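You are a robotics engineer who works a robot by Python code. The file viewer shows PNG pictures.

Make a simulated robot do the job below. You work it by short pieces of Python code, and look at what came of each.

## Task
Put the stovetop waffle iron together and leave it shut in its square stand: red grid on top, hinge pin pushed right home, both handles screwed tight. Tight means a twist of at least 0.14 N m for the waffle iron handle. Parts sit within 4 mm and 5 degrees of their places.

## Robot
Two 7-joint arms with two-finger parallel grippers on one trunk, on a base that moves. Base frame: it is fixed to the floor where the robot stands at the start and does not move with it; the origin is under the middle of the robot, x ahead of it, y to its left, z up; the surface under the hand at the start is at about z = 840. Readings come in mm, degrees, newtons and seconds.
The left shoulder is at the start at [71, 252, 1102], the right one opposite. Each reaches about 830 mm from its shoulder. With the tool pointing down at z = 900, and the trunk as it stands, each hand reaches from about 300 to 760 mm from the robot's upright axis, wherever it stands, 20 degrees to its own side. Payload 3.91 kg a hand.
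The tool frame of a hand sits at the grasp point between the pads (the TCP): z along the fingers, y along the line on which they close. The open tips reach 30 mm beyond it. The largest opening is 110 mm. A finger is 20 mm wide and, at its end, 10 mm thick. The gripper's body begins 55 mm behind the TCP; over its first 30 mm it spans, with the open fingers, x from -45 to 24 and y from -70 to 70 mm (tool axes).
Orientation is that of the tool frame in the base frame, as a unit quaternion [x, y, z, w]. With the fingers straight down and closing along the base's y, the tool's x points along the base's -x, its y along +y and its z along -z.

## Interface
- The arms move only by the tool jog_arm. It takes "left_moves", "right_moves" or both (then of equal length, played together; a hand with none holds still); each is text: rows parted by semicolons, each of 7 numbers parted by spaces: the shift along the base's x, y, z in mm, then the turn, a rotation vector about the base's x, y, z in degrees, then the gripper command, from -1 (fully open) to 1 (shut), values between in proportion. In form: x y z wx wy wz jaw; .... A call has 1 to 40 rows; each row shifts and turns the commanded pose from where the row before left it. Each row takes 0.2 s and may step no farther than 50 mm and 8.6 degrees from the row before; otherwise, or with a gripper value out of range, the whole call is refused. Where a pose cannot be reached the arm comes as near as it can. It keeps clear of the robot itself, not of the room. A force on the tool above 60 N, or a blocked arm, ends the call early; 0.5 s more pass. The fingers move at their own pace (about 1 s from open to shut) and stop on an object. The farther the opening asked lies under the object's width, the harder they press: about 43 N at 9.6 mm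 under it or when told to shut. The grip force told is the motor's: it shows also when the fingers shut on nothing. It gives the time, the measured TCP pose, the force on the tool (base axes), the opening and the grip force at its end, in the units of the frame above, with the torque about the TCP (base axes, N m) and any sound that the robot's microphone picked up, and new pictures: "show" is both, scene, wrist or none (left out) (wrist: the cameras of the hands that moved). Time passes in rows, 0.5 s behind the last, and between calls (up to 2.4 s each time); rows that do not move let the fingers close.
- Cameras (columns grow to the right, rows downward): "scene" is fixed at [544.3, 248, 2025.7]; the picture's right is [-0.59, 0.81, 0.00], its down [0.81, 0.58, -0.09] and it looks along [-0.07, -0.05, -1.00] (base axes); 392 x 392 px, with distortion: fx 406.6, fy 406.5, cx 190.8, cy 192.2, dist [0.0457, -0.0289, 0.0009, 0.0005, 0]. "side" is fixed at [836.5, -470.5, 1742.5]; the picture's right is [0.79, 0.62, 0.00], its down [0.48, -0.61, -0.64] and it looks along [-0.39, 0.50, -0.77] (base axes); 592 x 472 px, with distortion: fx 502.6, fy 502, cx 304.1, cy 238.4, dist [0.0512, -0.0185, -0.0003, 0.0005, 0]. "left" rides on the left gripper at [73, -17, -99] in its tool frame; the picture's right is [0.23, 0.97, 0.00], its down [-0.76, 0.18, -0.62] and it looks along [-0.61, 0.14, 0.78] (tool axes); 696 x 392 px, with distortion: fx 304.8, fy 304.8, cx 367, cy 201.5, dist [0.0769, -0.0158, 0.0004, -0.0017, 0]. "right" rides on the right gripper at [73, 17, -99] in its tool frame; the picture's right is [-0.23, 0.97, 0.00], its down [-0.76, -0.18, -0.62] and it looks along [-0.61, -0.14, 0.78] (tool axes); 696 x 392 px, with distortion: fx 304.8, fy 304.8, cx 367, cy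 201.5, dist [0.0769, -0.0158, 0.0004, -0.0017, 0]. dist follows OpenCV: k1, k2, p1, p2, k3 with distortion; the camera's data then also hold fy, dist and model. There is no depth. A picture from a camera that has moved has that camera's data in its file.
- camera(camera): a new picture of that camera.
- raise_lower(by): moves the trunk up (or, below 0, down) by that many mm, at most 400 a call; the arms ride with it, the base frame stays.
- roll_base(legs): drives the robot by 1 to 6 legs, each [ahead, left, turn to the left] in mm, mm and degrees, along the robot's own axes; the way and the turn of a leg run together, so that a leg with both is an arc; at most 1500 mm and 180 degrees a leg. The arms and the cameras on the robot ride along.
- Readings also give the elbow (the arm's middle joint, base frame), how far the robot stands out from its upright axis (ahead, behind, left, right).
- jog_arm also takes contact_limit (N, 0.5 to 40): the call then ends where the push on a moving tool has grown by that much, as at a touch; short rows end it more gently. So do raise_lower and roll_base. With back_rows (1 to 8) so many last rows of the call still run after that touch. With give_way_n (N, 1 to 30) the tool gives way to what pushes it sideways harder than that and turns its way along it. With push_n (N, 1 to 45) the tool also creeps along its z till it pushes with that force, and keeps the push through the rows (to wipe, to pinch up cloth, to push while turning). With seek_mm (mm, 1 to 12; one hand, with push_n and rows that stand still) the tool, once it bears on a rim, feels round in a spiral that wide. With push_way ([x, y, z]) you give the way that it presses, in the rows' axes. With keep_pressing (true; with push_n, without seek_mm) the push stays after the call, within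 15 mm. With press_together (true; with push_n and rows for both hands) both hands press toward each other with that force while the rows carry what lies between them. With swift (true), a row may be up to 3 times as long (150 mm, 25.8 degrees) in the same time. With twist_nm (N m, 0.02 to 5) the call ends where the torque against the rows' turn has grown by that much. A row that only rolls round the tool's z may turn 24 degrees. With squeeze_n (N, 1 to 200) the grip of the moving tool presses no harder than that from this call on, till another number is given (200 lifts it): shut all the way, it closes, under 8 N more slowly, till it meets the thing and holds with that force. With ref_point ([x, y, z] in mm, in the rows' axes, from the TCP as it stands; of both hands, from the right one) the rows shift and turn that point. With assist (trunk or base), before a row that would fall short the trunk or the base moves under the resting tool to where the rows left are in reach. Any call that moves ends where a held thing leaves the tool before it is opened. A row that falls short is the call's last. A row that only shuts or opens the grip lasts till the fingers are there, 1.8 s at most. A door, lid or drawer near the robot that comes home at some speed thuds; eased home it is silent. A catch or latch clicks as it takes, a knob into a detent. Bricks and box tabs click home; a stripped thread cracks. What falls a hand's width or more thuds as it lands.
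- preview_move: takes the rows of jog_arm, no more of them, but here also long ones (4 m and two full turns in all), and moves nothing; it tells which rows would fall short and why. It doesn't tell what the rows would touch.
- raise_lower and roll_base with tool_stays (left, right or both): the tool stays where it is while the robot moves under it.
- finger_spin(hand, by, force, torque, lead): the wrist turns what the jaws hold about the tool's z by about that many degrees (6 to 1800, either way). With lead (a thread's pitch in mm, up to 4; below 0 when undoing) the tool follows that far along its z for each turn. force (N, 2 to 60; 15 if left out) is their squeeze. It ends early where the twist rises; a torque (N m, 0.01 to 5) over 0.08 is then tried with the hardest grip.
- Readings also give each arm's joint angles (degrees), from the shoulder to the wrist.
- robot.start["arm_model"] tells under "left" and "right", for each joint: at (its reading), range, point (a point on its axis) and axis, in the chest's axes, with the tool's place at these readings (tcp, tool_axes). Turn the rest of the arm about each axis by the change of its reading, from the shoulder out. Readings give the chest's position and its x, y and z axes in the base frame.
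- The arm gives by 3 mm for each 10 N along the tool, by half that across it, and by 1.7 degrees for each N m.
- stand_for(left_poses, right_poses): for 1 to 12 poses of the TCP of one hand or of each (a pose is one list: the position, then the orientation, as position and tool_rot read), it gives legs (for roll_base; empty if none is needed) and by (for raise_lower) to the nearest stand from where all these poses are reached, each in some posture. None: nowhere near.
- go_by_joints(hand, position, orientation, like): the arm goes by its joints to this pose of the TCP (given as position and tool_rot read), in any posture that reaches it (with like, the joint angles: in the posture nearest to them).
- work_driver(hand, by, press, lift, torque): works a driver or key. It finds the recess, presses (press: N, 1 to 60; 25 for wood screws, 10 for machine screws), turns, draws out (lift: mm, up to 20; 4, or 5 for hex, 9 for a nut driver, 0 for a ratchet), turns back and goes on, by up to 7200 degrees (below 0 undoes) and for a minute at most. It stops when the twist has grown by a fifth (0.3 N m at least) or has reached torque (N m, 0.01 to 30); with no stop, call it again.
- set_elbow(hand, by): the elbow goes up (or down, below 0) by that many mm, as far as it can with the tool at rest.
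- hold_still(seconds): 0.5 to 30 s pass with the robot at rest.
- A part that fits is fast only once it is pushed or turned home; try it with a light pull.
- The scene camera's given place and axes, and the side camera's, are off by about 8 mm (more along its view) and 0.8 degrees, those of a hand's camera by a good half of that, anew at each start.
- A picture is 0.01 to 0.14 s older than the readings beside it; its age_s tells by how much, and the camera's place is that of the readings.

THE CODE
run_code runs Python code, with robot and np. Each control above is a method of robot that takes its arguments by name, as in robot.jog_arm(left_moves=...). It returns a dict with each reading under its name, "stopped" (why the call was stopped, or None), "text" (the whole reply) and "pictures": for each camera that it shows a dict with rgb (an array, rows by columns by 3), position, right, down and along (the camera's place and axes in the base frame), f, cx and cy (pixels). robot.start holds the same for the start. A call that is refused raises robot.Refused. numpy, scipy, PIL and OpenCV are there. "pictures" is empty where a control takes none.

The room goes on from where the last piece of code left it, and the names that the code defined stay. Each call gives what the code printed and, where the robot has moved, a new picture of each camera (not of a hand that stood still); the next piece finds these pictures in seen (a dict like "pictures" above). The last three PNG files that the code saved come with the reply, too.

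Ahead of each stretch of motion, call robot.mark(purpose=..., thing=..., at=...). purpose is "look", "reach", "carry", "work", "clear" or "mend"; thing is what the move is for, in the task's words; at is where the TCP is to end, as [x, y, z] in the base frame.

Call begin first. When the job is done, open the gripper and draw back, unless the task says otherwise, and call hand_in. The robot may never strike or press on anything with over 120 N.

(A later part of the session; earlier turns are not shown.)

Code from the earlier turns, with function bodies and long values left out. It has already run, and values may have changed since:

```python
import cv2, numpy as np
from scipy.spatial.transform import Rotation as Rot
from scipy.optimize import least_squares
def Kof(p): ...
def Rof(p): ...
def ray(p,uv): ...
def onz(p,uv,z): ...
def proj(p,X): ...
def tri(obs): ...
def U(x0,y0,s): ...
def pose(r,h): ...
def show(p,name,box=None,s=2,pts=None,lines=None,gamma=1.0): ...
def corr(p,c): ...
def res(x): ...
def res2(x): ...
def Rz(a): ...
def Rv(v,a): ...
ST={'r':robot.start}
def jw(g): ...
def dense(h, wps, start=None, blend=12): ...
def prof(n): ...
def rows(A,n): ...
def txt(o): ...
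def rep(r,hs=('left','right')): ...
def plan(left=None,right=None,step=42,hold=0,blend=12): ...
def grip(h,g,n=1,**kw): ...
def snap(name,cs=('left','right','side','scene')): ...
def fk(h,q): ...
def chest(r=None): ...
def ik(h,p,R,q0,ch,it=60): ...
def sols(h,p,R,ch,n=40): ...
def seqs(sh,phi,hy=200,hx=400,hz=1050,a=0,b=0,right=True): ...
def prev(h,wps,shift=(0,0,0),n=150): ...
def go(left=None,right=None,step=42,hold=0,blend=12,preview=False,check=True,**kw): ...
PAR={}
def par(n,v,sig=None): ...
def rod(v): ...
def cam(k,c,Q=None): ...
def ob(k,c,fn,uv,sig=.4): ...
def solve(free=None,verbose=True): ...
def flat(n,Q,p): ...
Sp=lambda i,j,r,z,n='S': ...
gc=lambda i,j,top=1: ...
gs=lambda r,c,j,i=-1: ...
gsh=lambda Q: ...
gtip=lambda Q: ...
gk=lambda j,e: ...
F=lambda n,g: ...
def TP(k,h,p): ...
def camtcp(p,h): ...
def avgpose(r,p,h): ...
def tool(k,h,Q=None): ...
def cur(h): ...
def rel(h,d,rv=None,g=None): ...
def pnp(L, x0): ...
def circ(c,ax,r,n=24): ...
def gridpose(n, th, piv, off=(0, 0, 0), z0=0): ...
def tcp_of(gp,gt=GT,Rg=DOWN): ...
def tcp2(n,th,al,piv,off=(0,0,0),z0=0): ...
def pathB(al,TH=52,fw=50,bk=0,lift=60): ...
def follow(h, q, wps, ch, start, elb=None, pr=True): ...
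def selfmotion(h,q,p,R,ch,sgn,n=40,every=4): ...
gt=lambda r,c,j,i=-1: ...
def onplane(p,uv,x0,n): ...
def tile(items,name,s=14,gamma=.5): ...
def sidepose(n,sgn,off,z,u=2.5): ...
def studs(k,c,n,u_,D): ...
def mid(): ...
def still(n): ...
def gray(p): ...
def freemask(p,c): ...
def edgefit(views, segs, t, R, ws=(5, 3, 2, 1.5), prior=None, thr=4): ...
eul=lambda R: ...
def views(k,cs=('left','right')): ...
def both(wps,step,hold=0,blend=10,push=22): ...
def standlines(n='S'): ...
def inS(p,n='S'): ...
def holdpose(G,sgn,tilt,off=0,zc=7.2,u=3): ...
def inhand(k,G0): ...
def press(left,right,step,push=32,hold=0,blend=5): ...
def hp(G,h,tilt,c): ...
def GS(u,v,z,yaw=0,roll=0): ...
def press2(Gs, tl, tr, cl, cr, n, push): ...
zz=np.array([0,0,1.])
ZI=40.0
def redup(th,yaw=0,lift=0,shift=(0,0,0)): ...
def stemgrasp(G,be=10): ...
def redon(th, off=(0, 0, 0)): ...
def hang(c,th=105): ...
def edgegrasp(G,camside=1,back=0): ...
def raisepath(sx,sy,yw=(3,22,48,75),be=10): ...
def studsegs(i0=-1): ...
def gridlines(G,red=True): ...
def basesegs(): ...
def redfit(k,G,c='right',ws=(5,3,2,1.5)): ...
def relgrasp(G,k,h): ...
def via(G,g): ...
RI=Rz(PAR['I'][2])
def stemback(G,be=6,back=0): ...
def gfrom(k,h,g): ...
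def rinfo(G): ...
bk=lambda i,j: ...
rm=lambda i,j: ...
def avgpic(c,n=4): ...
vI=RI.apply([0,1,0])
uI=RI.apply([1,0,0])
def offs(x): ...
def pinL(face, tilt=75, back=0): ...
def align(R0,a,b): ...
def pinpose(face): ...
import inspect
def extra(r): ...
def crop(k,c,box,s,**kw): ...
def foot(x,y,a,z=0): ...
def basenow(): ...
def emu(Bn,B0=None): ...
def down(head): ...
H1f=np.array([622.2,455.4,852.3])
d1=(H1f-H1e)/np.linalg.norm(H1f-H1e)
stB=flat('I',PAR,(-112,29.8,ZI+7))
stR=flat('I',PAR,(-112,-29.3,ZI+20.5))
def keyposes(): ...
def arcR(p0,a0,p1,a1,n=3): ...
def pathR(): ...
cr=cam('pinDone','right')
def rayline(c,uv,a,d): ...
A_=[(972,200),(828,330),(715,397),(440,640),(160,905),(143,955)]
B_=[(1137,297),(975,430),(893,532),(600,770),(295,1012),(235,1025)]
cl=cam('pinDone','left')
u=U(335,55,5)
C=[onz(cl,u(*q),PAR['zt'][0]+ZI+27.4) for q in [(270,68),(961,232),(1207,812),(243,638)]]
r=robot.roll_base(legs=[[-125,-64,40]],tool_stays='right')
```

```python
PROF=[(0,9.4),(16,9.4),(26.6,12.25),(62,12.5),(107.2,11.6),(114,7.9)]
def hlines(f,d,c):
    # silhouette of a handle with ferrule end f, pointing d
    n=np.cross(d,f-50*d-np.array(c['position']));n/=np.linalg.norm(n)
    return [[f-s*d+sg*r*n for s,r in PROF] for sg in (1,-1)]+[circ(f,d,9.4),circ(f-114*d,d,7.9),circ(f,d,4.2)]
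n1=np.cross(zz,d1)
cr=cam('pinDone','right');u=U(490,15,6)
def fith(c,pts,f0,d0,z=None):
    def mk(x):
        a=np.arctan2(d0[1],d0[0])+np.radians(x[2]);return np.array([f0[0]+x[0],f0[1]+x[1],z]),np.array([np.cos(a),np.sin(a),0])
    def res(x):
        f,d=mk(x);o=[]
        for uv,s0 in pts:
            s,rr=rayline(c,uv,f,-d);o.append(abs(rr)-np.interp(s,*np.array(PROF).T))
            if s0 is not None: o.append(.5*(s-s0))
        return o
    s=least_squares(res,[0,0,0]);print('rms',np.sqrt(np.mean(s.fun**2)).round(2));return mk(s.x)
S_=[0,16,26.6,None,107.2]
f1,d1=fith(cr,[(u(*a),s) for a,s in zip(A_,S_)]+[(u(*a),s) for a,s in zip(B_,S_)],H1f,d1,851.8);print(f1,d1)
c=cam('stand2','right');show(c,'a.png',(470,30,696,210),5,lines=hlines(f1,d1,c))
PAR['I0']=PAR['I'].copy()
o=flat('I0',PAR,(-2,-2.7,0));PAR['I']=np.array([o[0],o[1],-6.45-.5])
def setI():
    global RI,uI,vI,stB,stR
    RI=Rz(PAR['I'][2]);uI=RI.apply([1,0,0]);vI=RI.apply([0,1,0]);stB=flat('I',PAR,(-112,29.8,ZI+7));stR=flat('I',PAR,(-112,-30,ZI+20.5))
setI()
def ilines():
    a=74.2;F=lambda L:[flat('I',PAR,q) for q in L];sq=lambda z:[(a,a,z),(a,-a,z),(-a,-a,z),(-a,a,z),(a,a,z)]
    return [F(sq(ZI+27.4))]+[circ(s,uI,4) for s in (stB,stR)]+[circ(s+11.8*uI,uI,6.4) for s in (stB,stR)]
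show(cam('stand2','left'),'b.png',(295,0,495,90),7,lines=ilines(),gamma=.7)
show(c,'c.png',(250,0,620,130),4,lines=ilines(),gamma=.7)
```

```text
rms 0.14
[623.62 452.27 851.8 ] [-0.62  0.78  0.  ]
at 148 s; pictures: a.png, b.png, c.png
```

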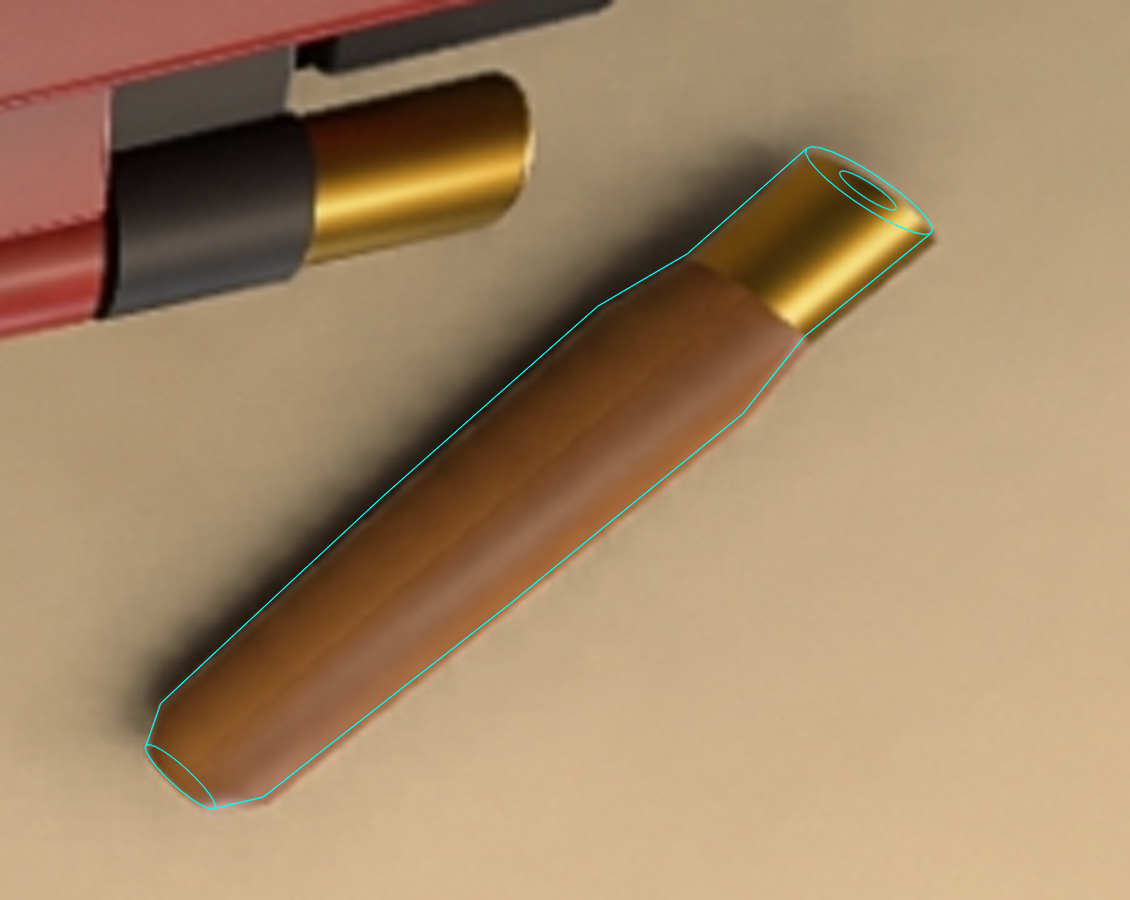

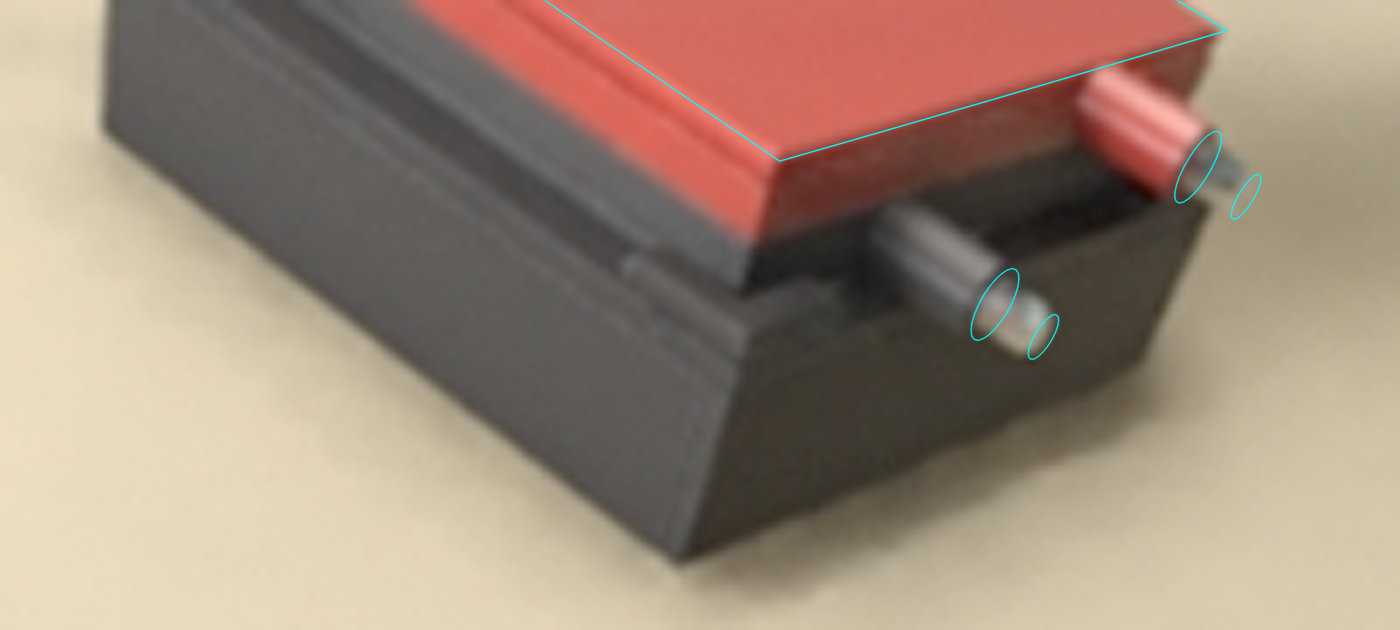

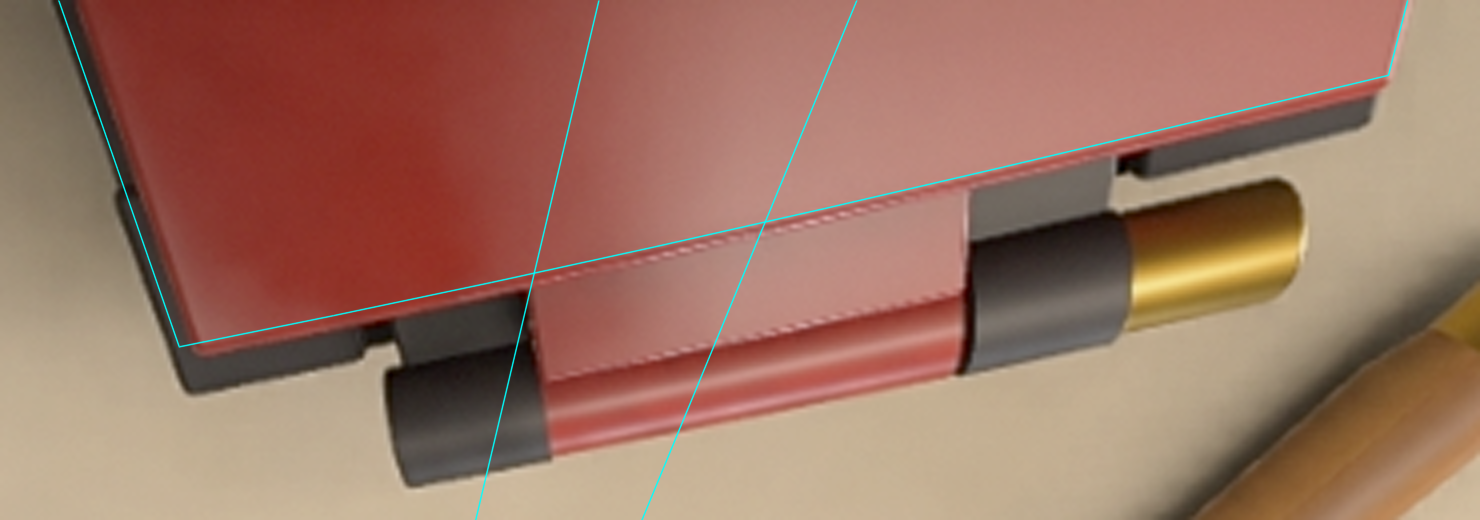

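```python
h1=np.degrees(np.arctan2(d1[1],d1[0]));f1=f1+[.6,0,0]
g1=f1-42*d1+20.5*zz
robot.mark(purpose='reach',thing='waffle iron handle',at=list(g1))
r=go(right=[(g1+55*zz,down(h1),44),(g1,down(h1),44)],step=38)
snap('atH1',('right',))
assert not r['stopped'] and np.linalg.norm(r['right_ft_force'])<4
r=grip('right',0)
snap('gripH1')
c=cam('gripH1','right');show(c,'a.png',(220,0,480,290),4,lines=hlines(f1,d1,c))
```

```text
right [648.1 419.  870.6] z [0.004, 0.005, -1.0] y [0.782, 0.623, 0.006] F [-0.4, 0.2, 0.0] T [0.02, 0.01, -0.01] gap 44.9 0.1 q [116.1, 26.6, -90.1, 41.5, 89.2, -86.1, 107.2]
  > right joints allow a turn about the tool's z of: [60.0, -270.0]
right [648.6 417.8 872.6] z [0.004, 0.005, -1.0] y [0.782, 0.623, 0.006] F [0.2, 0.1, 0.4] T [0.01, 0.02, -0.02] gap 23.7 43.1 q [116.2, 26.7, -90.1, 41.6, 89.2, -86.2, 107.2]
at 152 s; pictures: scene, right, side, a.png
```

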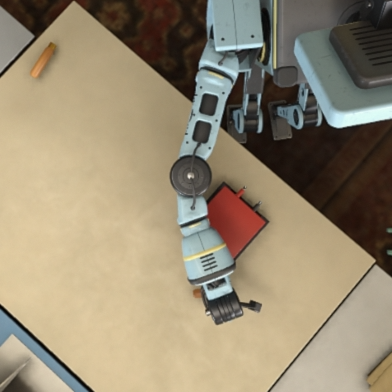

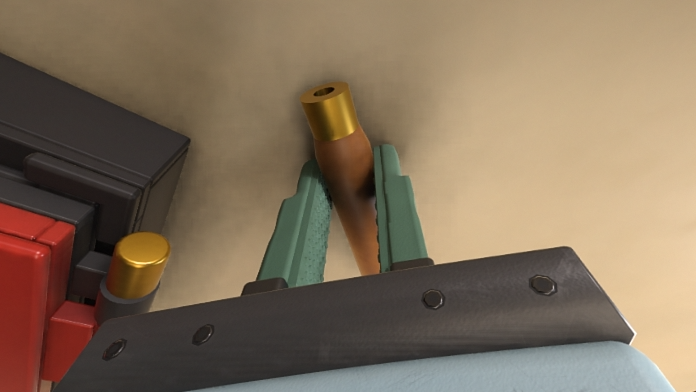

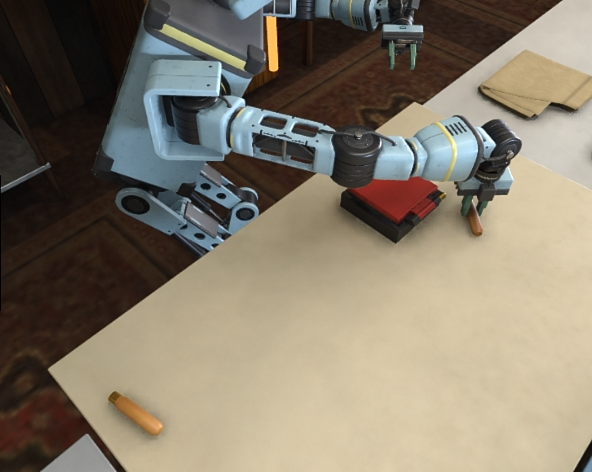

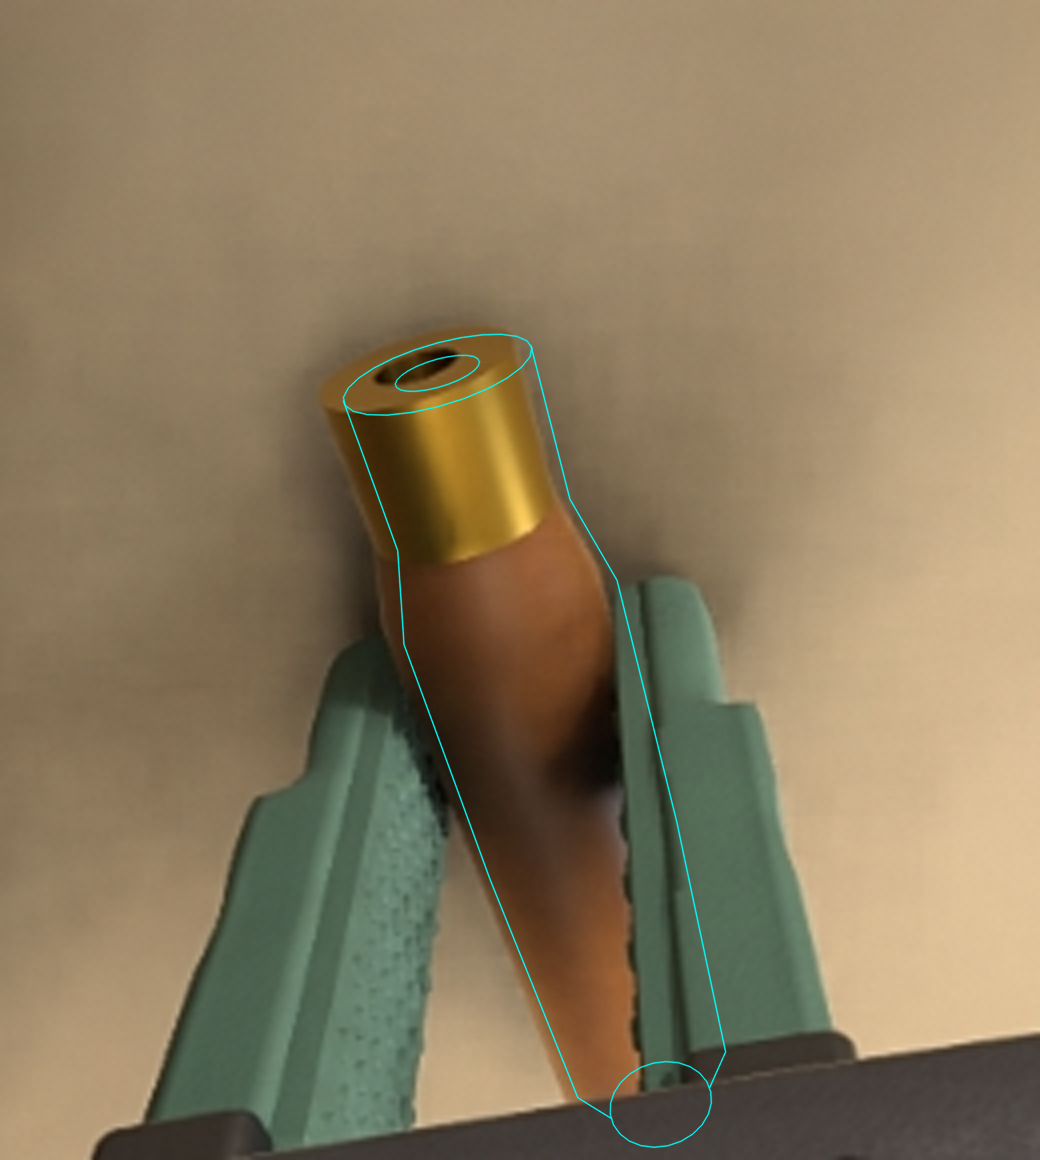

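```python
c=cam('gripH1','right');t,M=tool('gripH1','right');u=U(220,0,4)
hf=M.T@(onz(c,u(416,367),851.6)-t);hd=M.T@d1;print(hf,hd)
hd[1]=0;hd/=np.linalg.norm(hd)
def hpose(f):
    Rg=align(down(PAR['I'][2]),hd,uI);return np.array(f)-Rg.apply(hf),Rg
up=lambda p,z:np.array([p[0],p[1],z])
RL=Rot.from_matrix(np.array([zz,-vI,uI]).T)
pB,RB=hpose(stB-8*uI);p,R=cur('right')
a=up(p,960);b=up(pB-5*uI,960)
W=[(up(p,925),down(h1+3),0),(a+(b-a)*.08,down(h1+25),0),(a+(b-a)*.5,down(h1+110),0),(a+(b-a)*.97,down(h1+200),0),(pB+18*zz-3*uI,Rz(-3)*RB,0),(pB,RB,0)]
wl=stB-150*uI+100*vI+10*zz
WL=[(wl+60*vI+45*zz,Rz(-15)*RL,44),(wl,RL,44)]
go(left=WL,right=W,step=46,preview=True)
robot.mark(purpose='carry',thing='waffle iron handle',at=list(hpose(stB+3*uI)[0]))
r=go(left=WL,right=W,step=46)
snap('preB1')
c=cam('preB1','right');show(c,'a.png',(240,0,400,130),8,gamma=.7)
c=cam('preB1','left');show(c,'b.png',(330,20,630,200),4.5,gamma=.7)
```

```text
[42.05  0.29 20.96] [1. 0. 0.]
31 rows: every row is in reach
left [236.6 484.3 896.4] z [0.992, -0.123, -0.0] y [-0.123, -0.992, -0.001] F [-0.6, -0.4, -0.6] T [0.0, 0.0, 0.0] gap 44.7 0.0 q [91.1, 38.8, -105.7, 130.9, -46.5, -50.9, -78.8]
right [323.9 373.9 905.9] z [0.002, 0.004, -1.0] y [-0.12, -0.993, -0.004] F [0.0, 0.0, -0.4] T [-0.02, -0.01, 0.01] gap 23.7 43.0 q [117.9, 40.8, -89.2, 123.6, 88.6, -90.4, -49.5]
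  > left joints allow a turn about the tool's z of: [120.0, -360.0]
  > right joints allow a turn about the tool's z of: [220.0, -120.0]
at 159 s; pictures: scene, right, left, side, a.png, b.png
```

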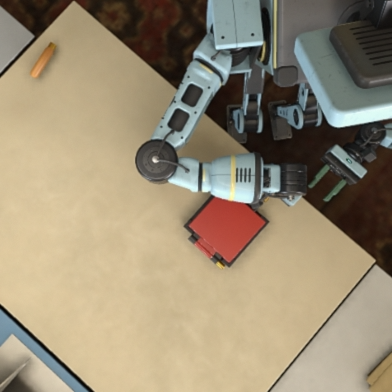

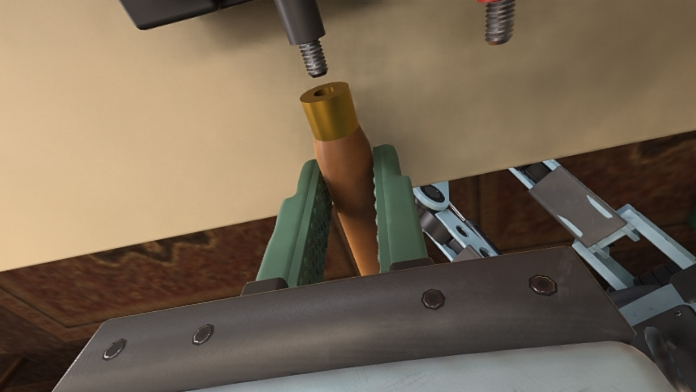

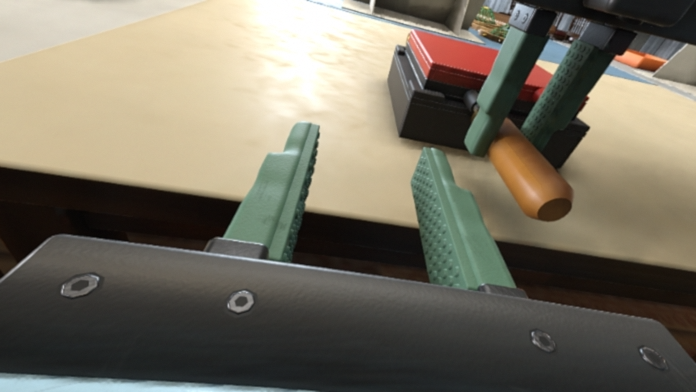

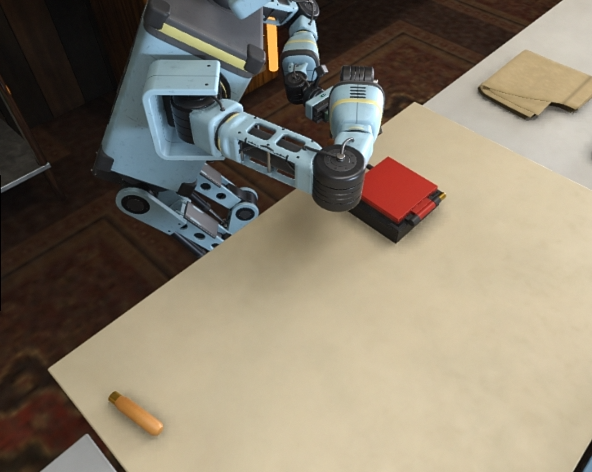

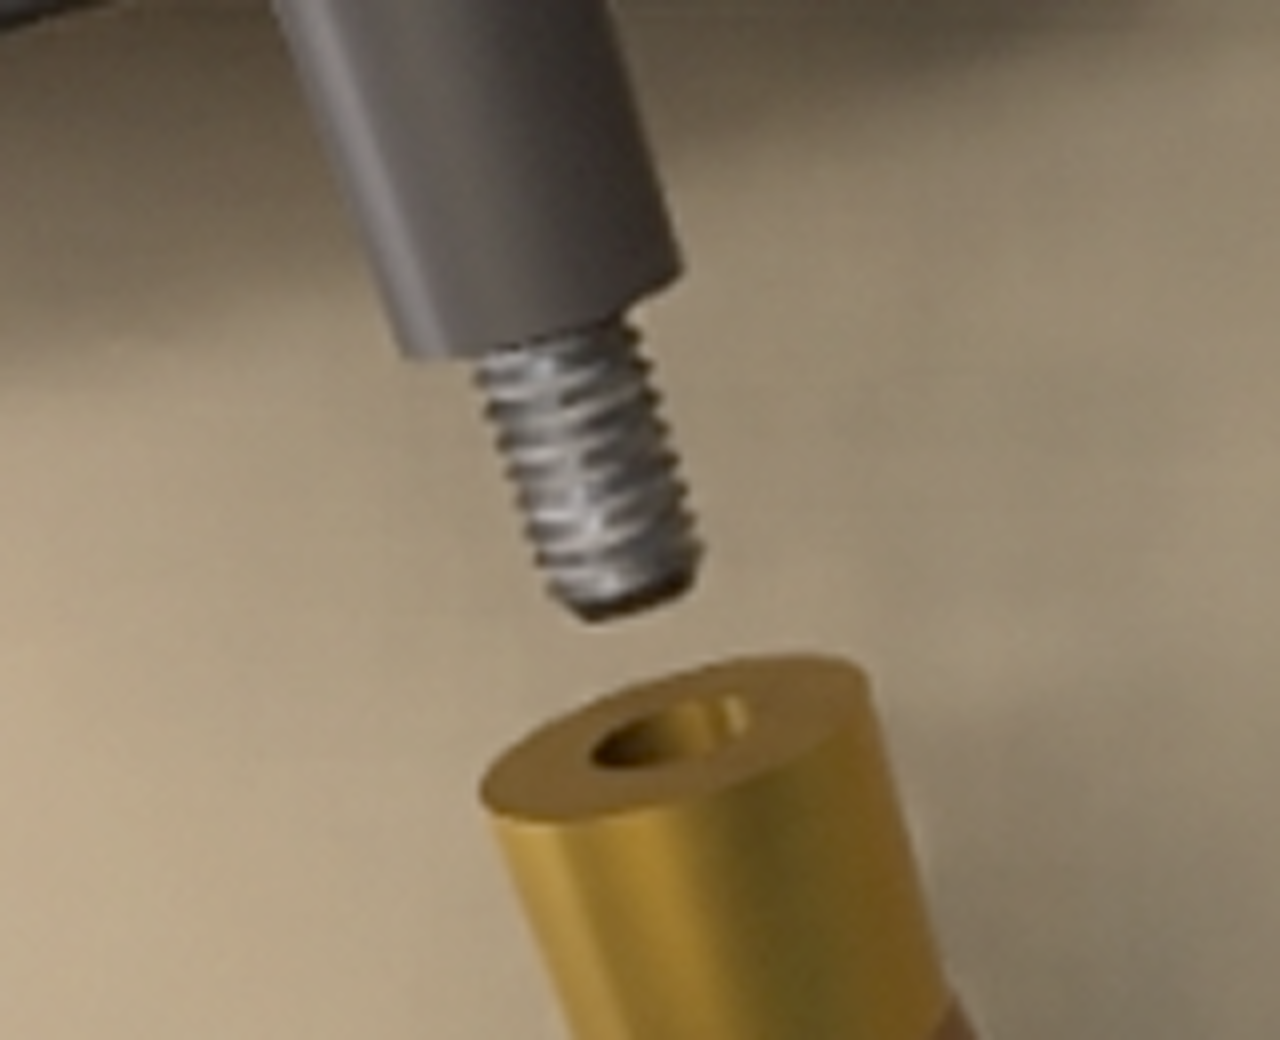

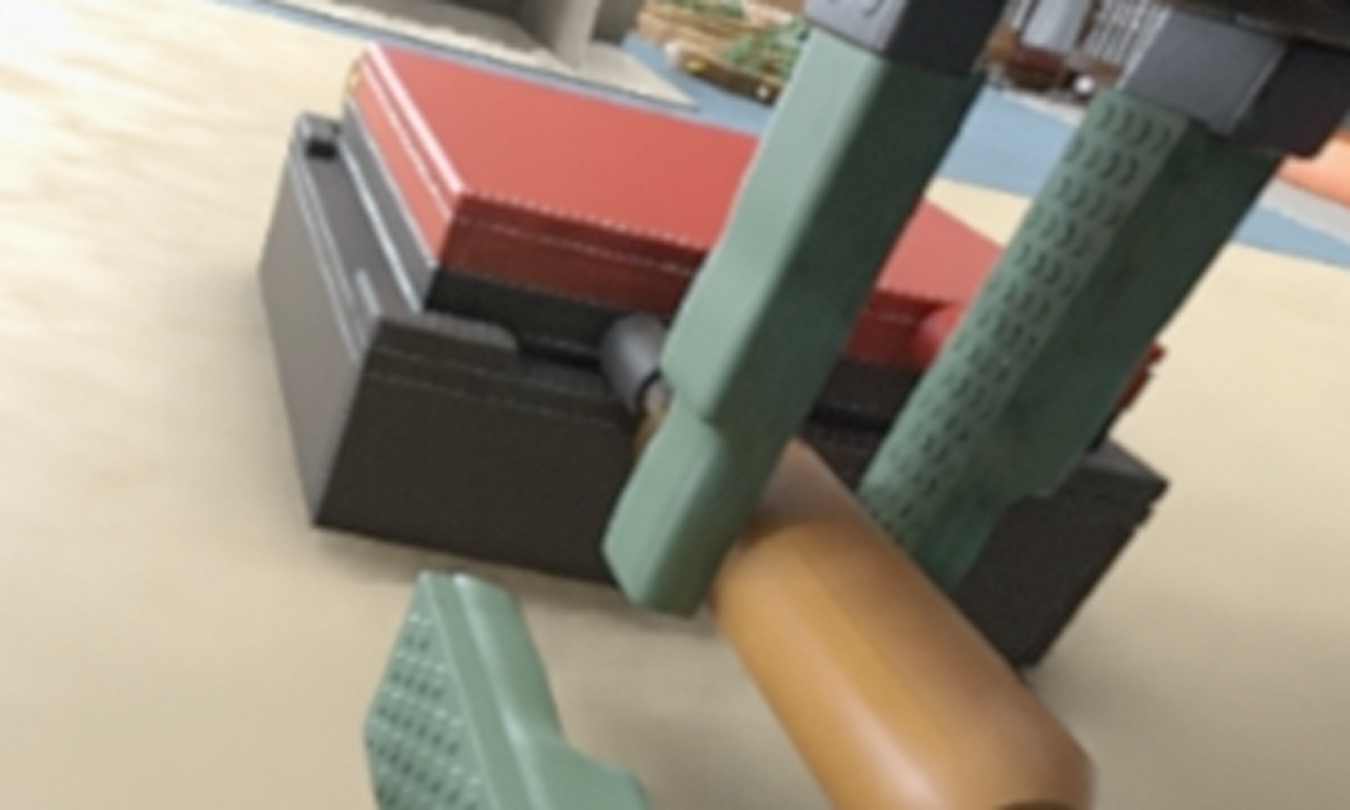

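```python
t,M=tool('preB1','right');f=t+M@hf;d=M@hd;print(inS(f,'I'),RI.inv().apply(d))
cr=cam('preB1','right');u=U(240,0,8);cl=cam('preB1','left')
print('hole',inS(onz(cr,u(672,733),f[2]),'I'),'tip',inS(onz(cr,u(637,605),stB[2]),'I'),'shoulder',[inS(onz(cr,u(*q),stB[2]),'I') for q in [(403,355),(683,268),(272,0),(580,0)]])
print('crests',[inS(onz(cr,u(*q),stB[2]),'I') for q in [(474,378),(546,592),(652,363),(704,548)]])
def shank(s,c):
    n=np.cross(uI,s-np.array(c['position']));n/=np.linalg.norm(n)
    return [[s+11.8*uI+g*6.4*n,s+38*uI+g*6.4*n] for g in (1,-1)]+[circ(s+37.8*uI,uI,6.4)]
show(cl,'b.png',(385,20,595,230),6,gamma=.6,lines=hlines(f,d,cl)+ilines()+shank(stB,cl))
show(cl,'c.png',(445,75,505,135),16,gamma=.5)
```

```text
[-119.23   31.29   45.77] [ 1.  0. -0.]
hole [-119.16   31.29   45.77] tip [-112.98   30.78   47.  ] shoulder [array([-101.22,   37.23,   47.  ]), array([-100.71,   24.51,   47.  ]), array([-88.61,  37.4 ,  47.  ]), array([-91.14,  25.58,  47.  ])]
crests [array([-102.69,   34.6 ,   47.  ]), array([-111.55,   34.64,   47.  ]), array([-103.79,   26.93,   47.  ]), array([-111.33,   27.04,   47.  ])]
at 159 s; pictures: b.png, c.png
```

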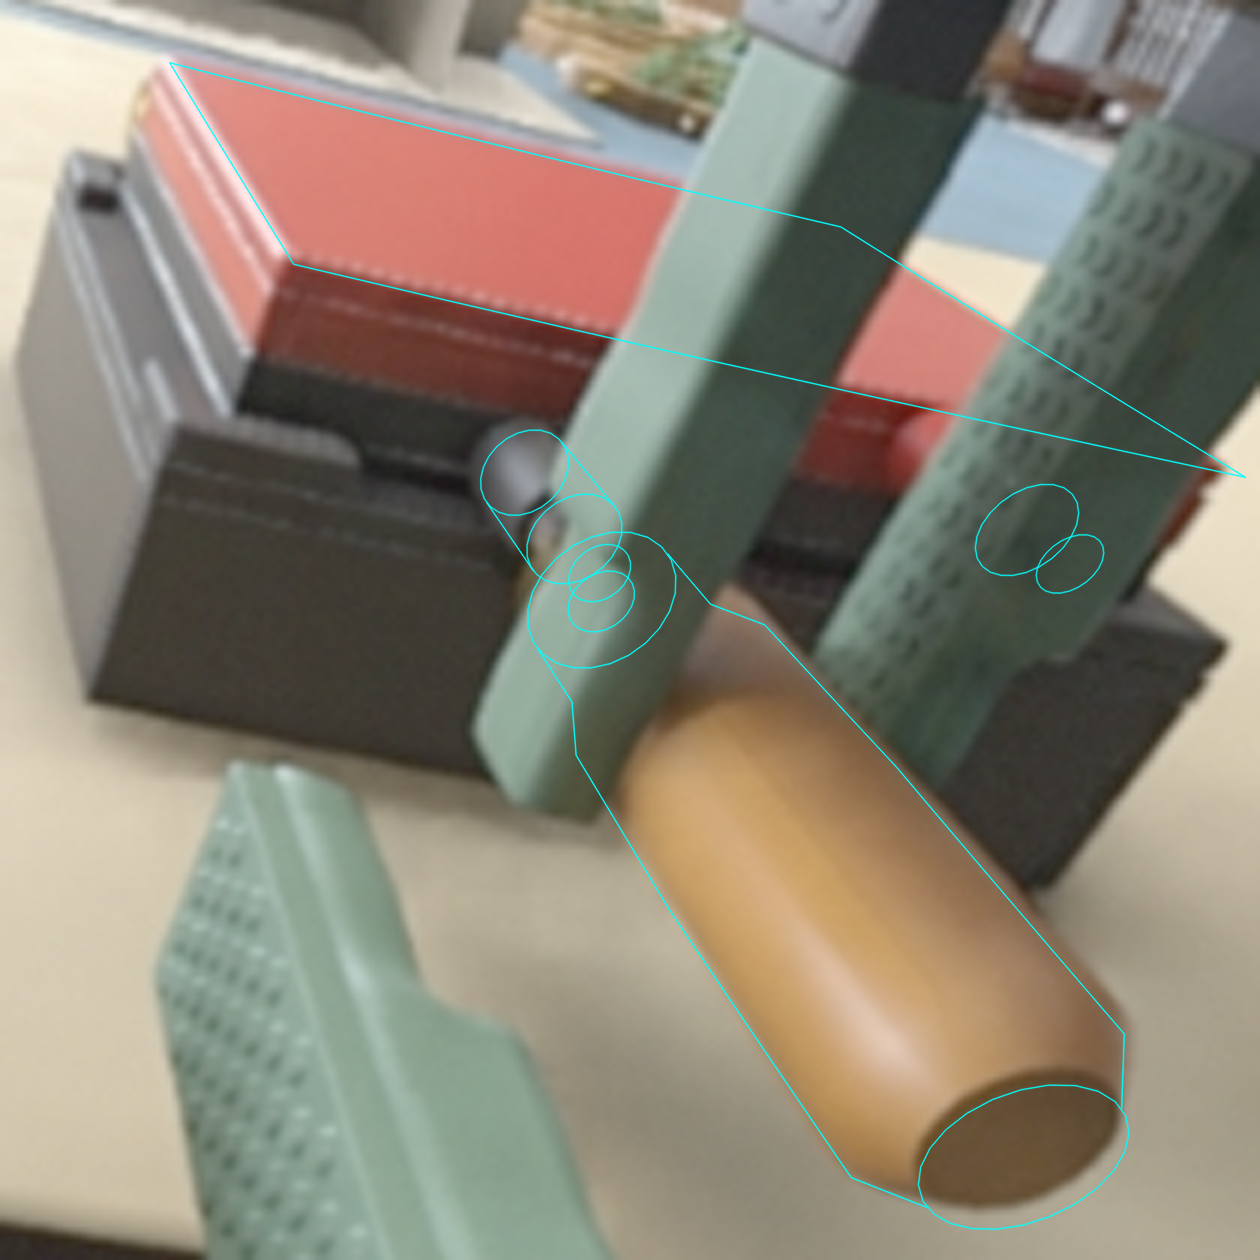

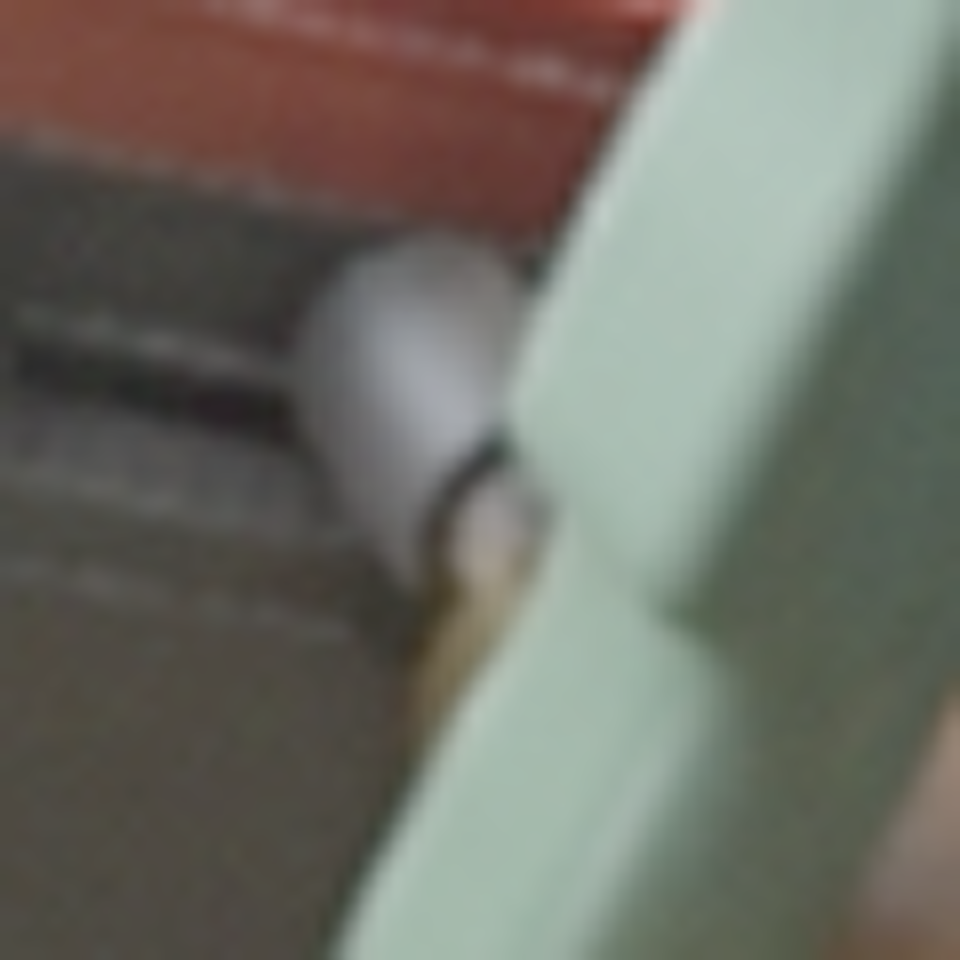

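```python
rows_=[list(2.5*uI+.7*zz-.45*vI)+[0,0,0,1]]+[list(1.5*uI)+[0,0,0,1]]*9
r=robot.jog_arm(right_moves=txt(rows_),contact_limit=3);ST['r']=r;rep(r);extra(r)
snap('onB1')
t,M=tool('onB1','right');f=t+M@hf;d=M@hd;print(inS(f,'I'),RI.inv().apply(d))
c=cam('onB1','right');show(c,'a.png',(240,0,400,130),8,gamma=.7)
show(cam('onB1','left'),'c.png',(445,75,505,135),16,gamma=.5)
```

```text
STOPPED: stopped in row 10 (right hand): the force on the tool changed by as much as was asked; the commanded pose now lies on the row's line, as far along as the tool got
left [236.7 484.1 896.4] z [0.992, -0.127, -0.0] y [-0.127, -0.992, -0.003] F [-0.6, -0.1, 0.2] T [-0.01, 0.01, -0.03] gap 44.7 0.1 q [91.1, 38.8, -105.7, 130.9, -46.5, -50.9, -78.8]
right [338.1 371.9 907.7] z [0.002, 0.006, -1.0] y [-0.12, -0.993, -0.006] F [-0.6, 0.4, -0.1] T [0.02, -0.06, 0.06] gap 23.7 42.9 q [117.9, 42.3, -88.9, 122.5, 88.7, -90.6, -52.1]
["right joints allow a turn about the tool's z of: [220.0, -120.0]", "stopped in row 10 (right hand): the force on the tool changed by as much as was asked; the commanded pose now lies on the row's line, as far along as the tool got"]
[-105.85   30.94   47.5 ] [ 1.  0. -0.]
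at 161 s; pictures: scene, right, left, side, a.png, c.png
```

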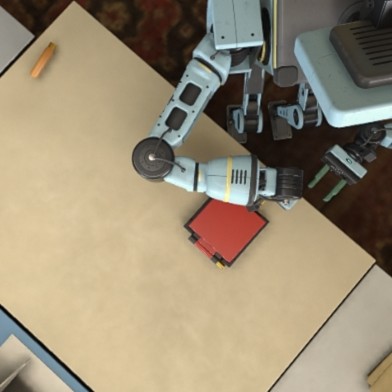

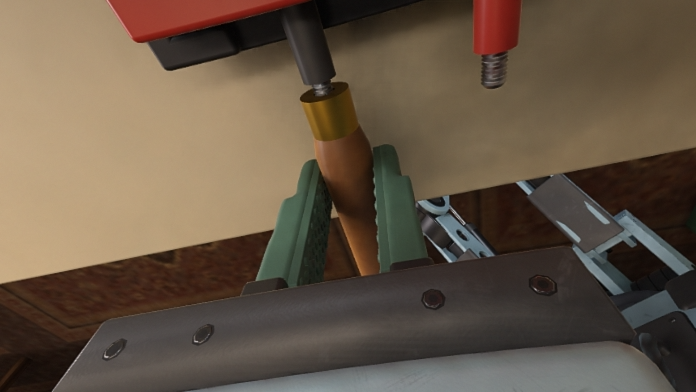

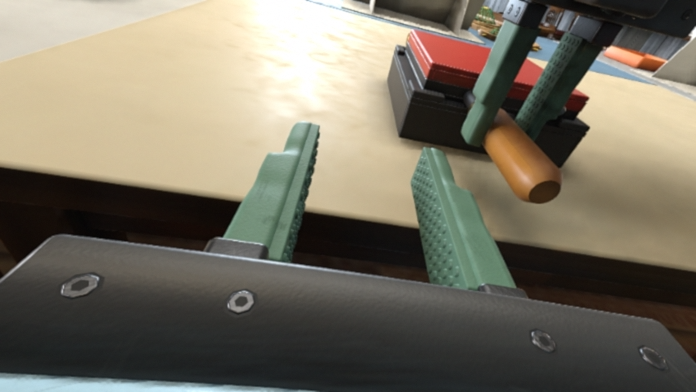

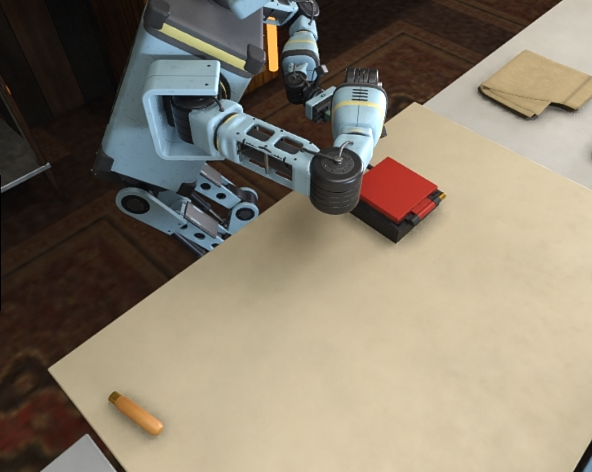

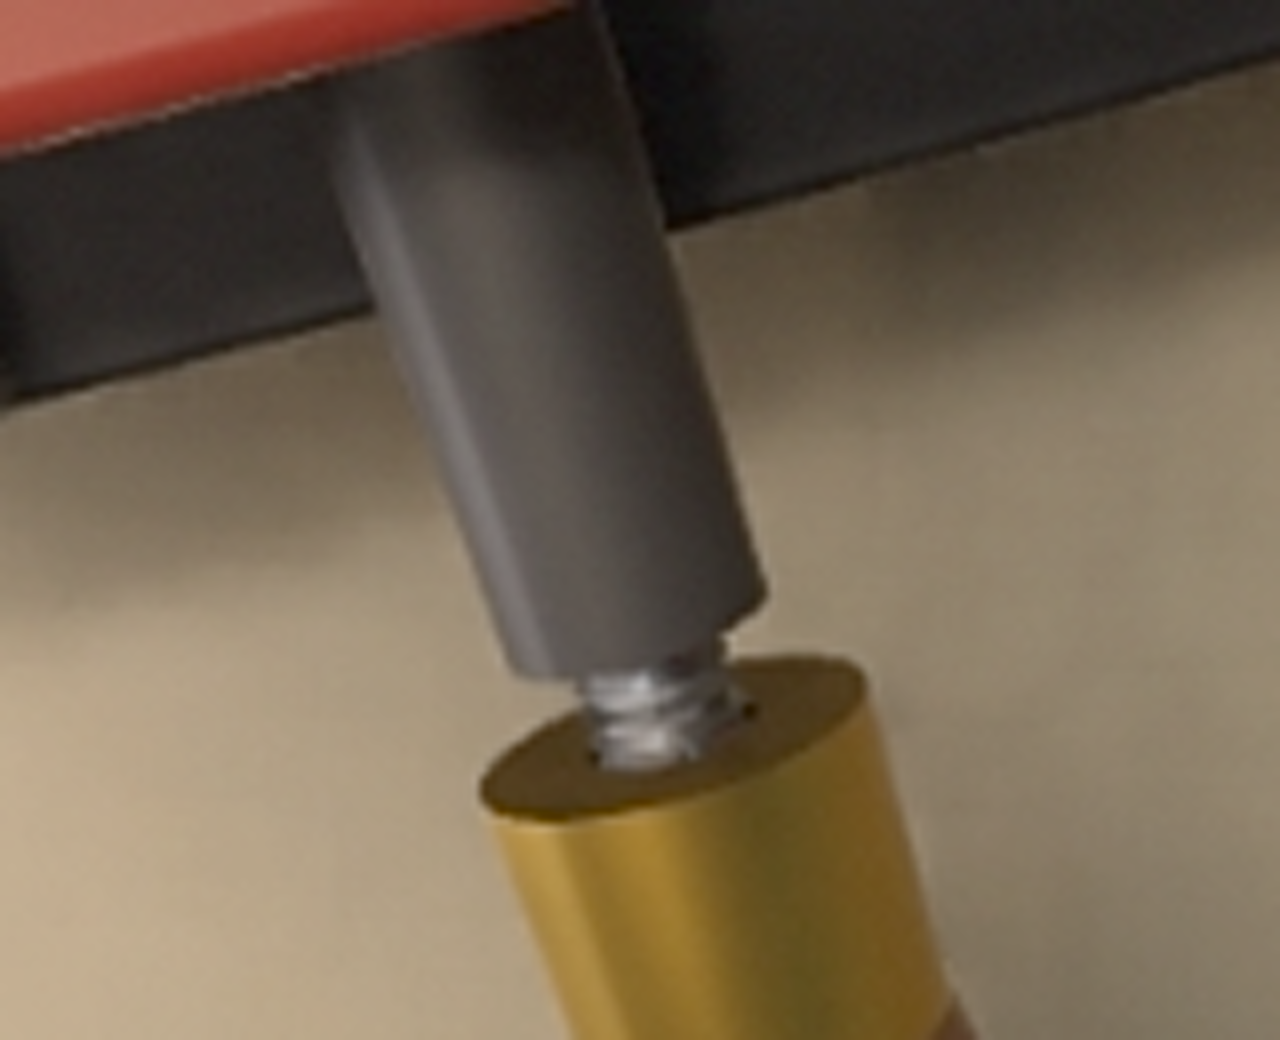

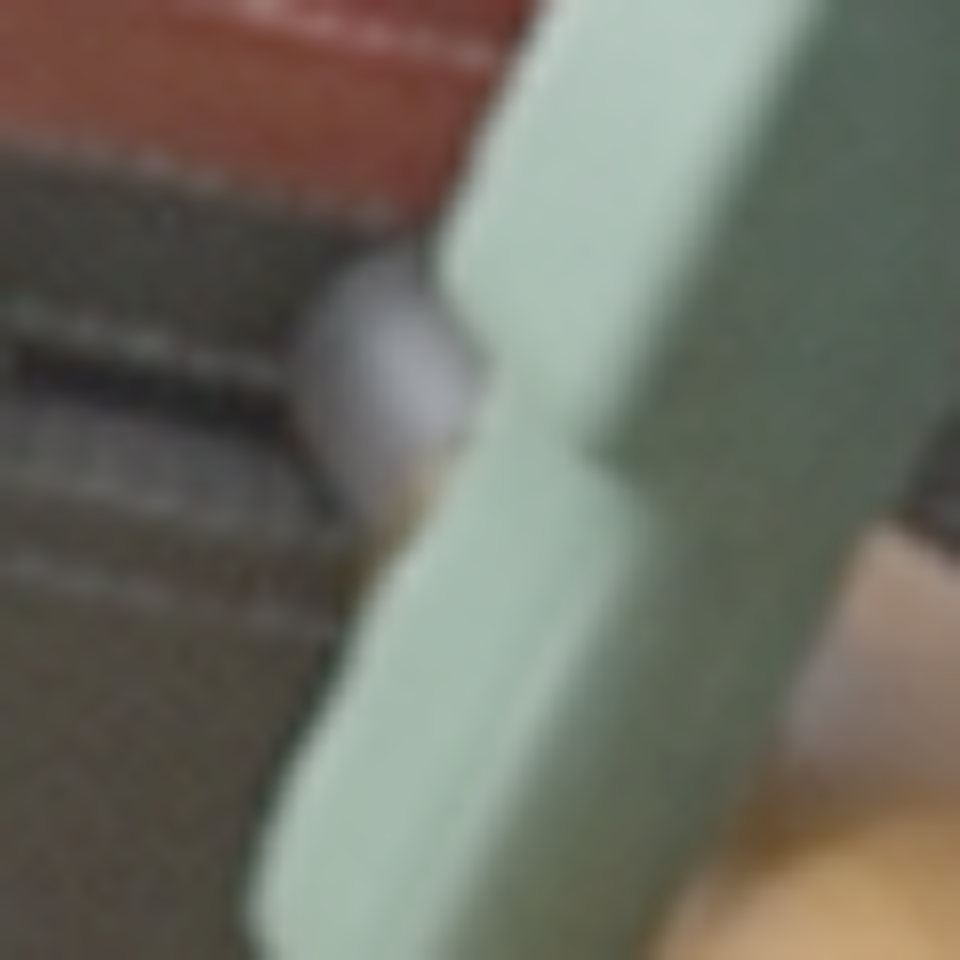

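```python
fB=flat('I',PAR,(-105.5,30.9,47.5));gl=fB-94*uI
robot.mark(purpose='reach',thing='waffle iron handle',at=list(gl))
r=go(left=[(gl-60*uI+25*vI+2*zz,RL,42),(gl-55*uI,RL,40),(gl,RL,34)],step=32,blend=6)
snap('LB1')
t,M=tool('LB1','left');print(inS(t,'I'),RI.inv().apply(M[:,2]).round(4).tolist())
cl=cam('LB1','left');show(cl,'a.png',(280,20,500,290),4,gamma=.6,lines=hlines(fB,uI,cl))
cr=cam('LB1','right');show(cr,'b.png',(250,60,470,290),4.5,gamma=.6)
show(cam('LB1','scene'),'c.png',(240,130,350,240),9,gamma=.7)
```

```text
left [285.7 378.8 887.8] z [0.992, -0.124, -0.005] y [-0.124, -0.992, 0.003] F [0.0, 0.1, 0.0] T [0.02, -0.01, 0.02] gap 33.6 0.1 q [86.1, 16.8, -104.0, 121.9, -40.1, -61.8, -88.5]
  > left joints allow a turn about the tool's z of: [130.0, -250.0]
[-199.17   31.14   48.51] [1.0, -0.0019, -0.0023]
at 163 s; pictures: scene, left, side, a.png, b.png, c.png
```

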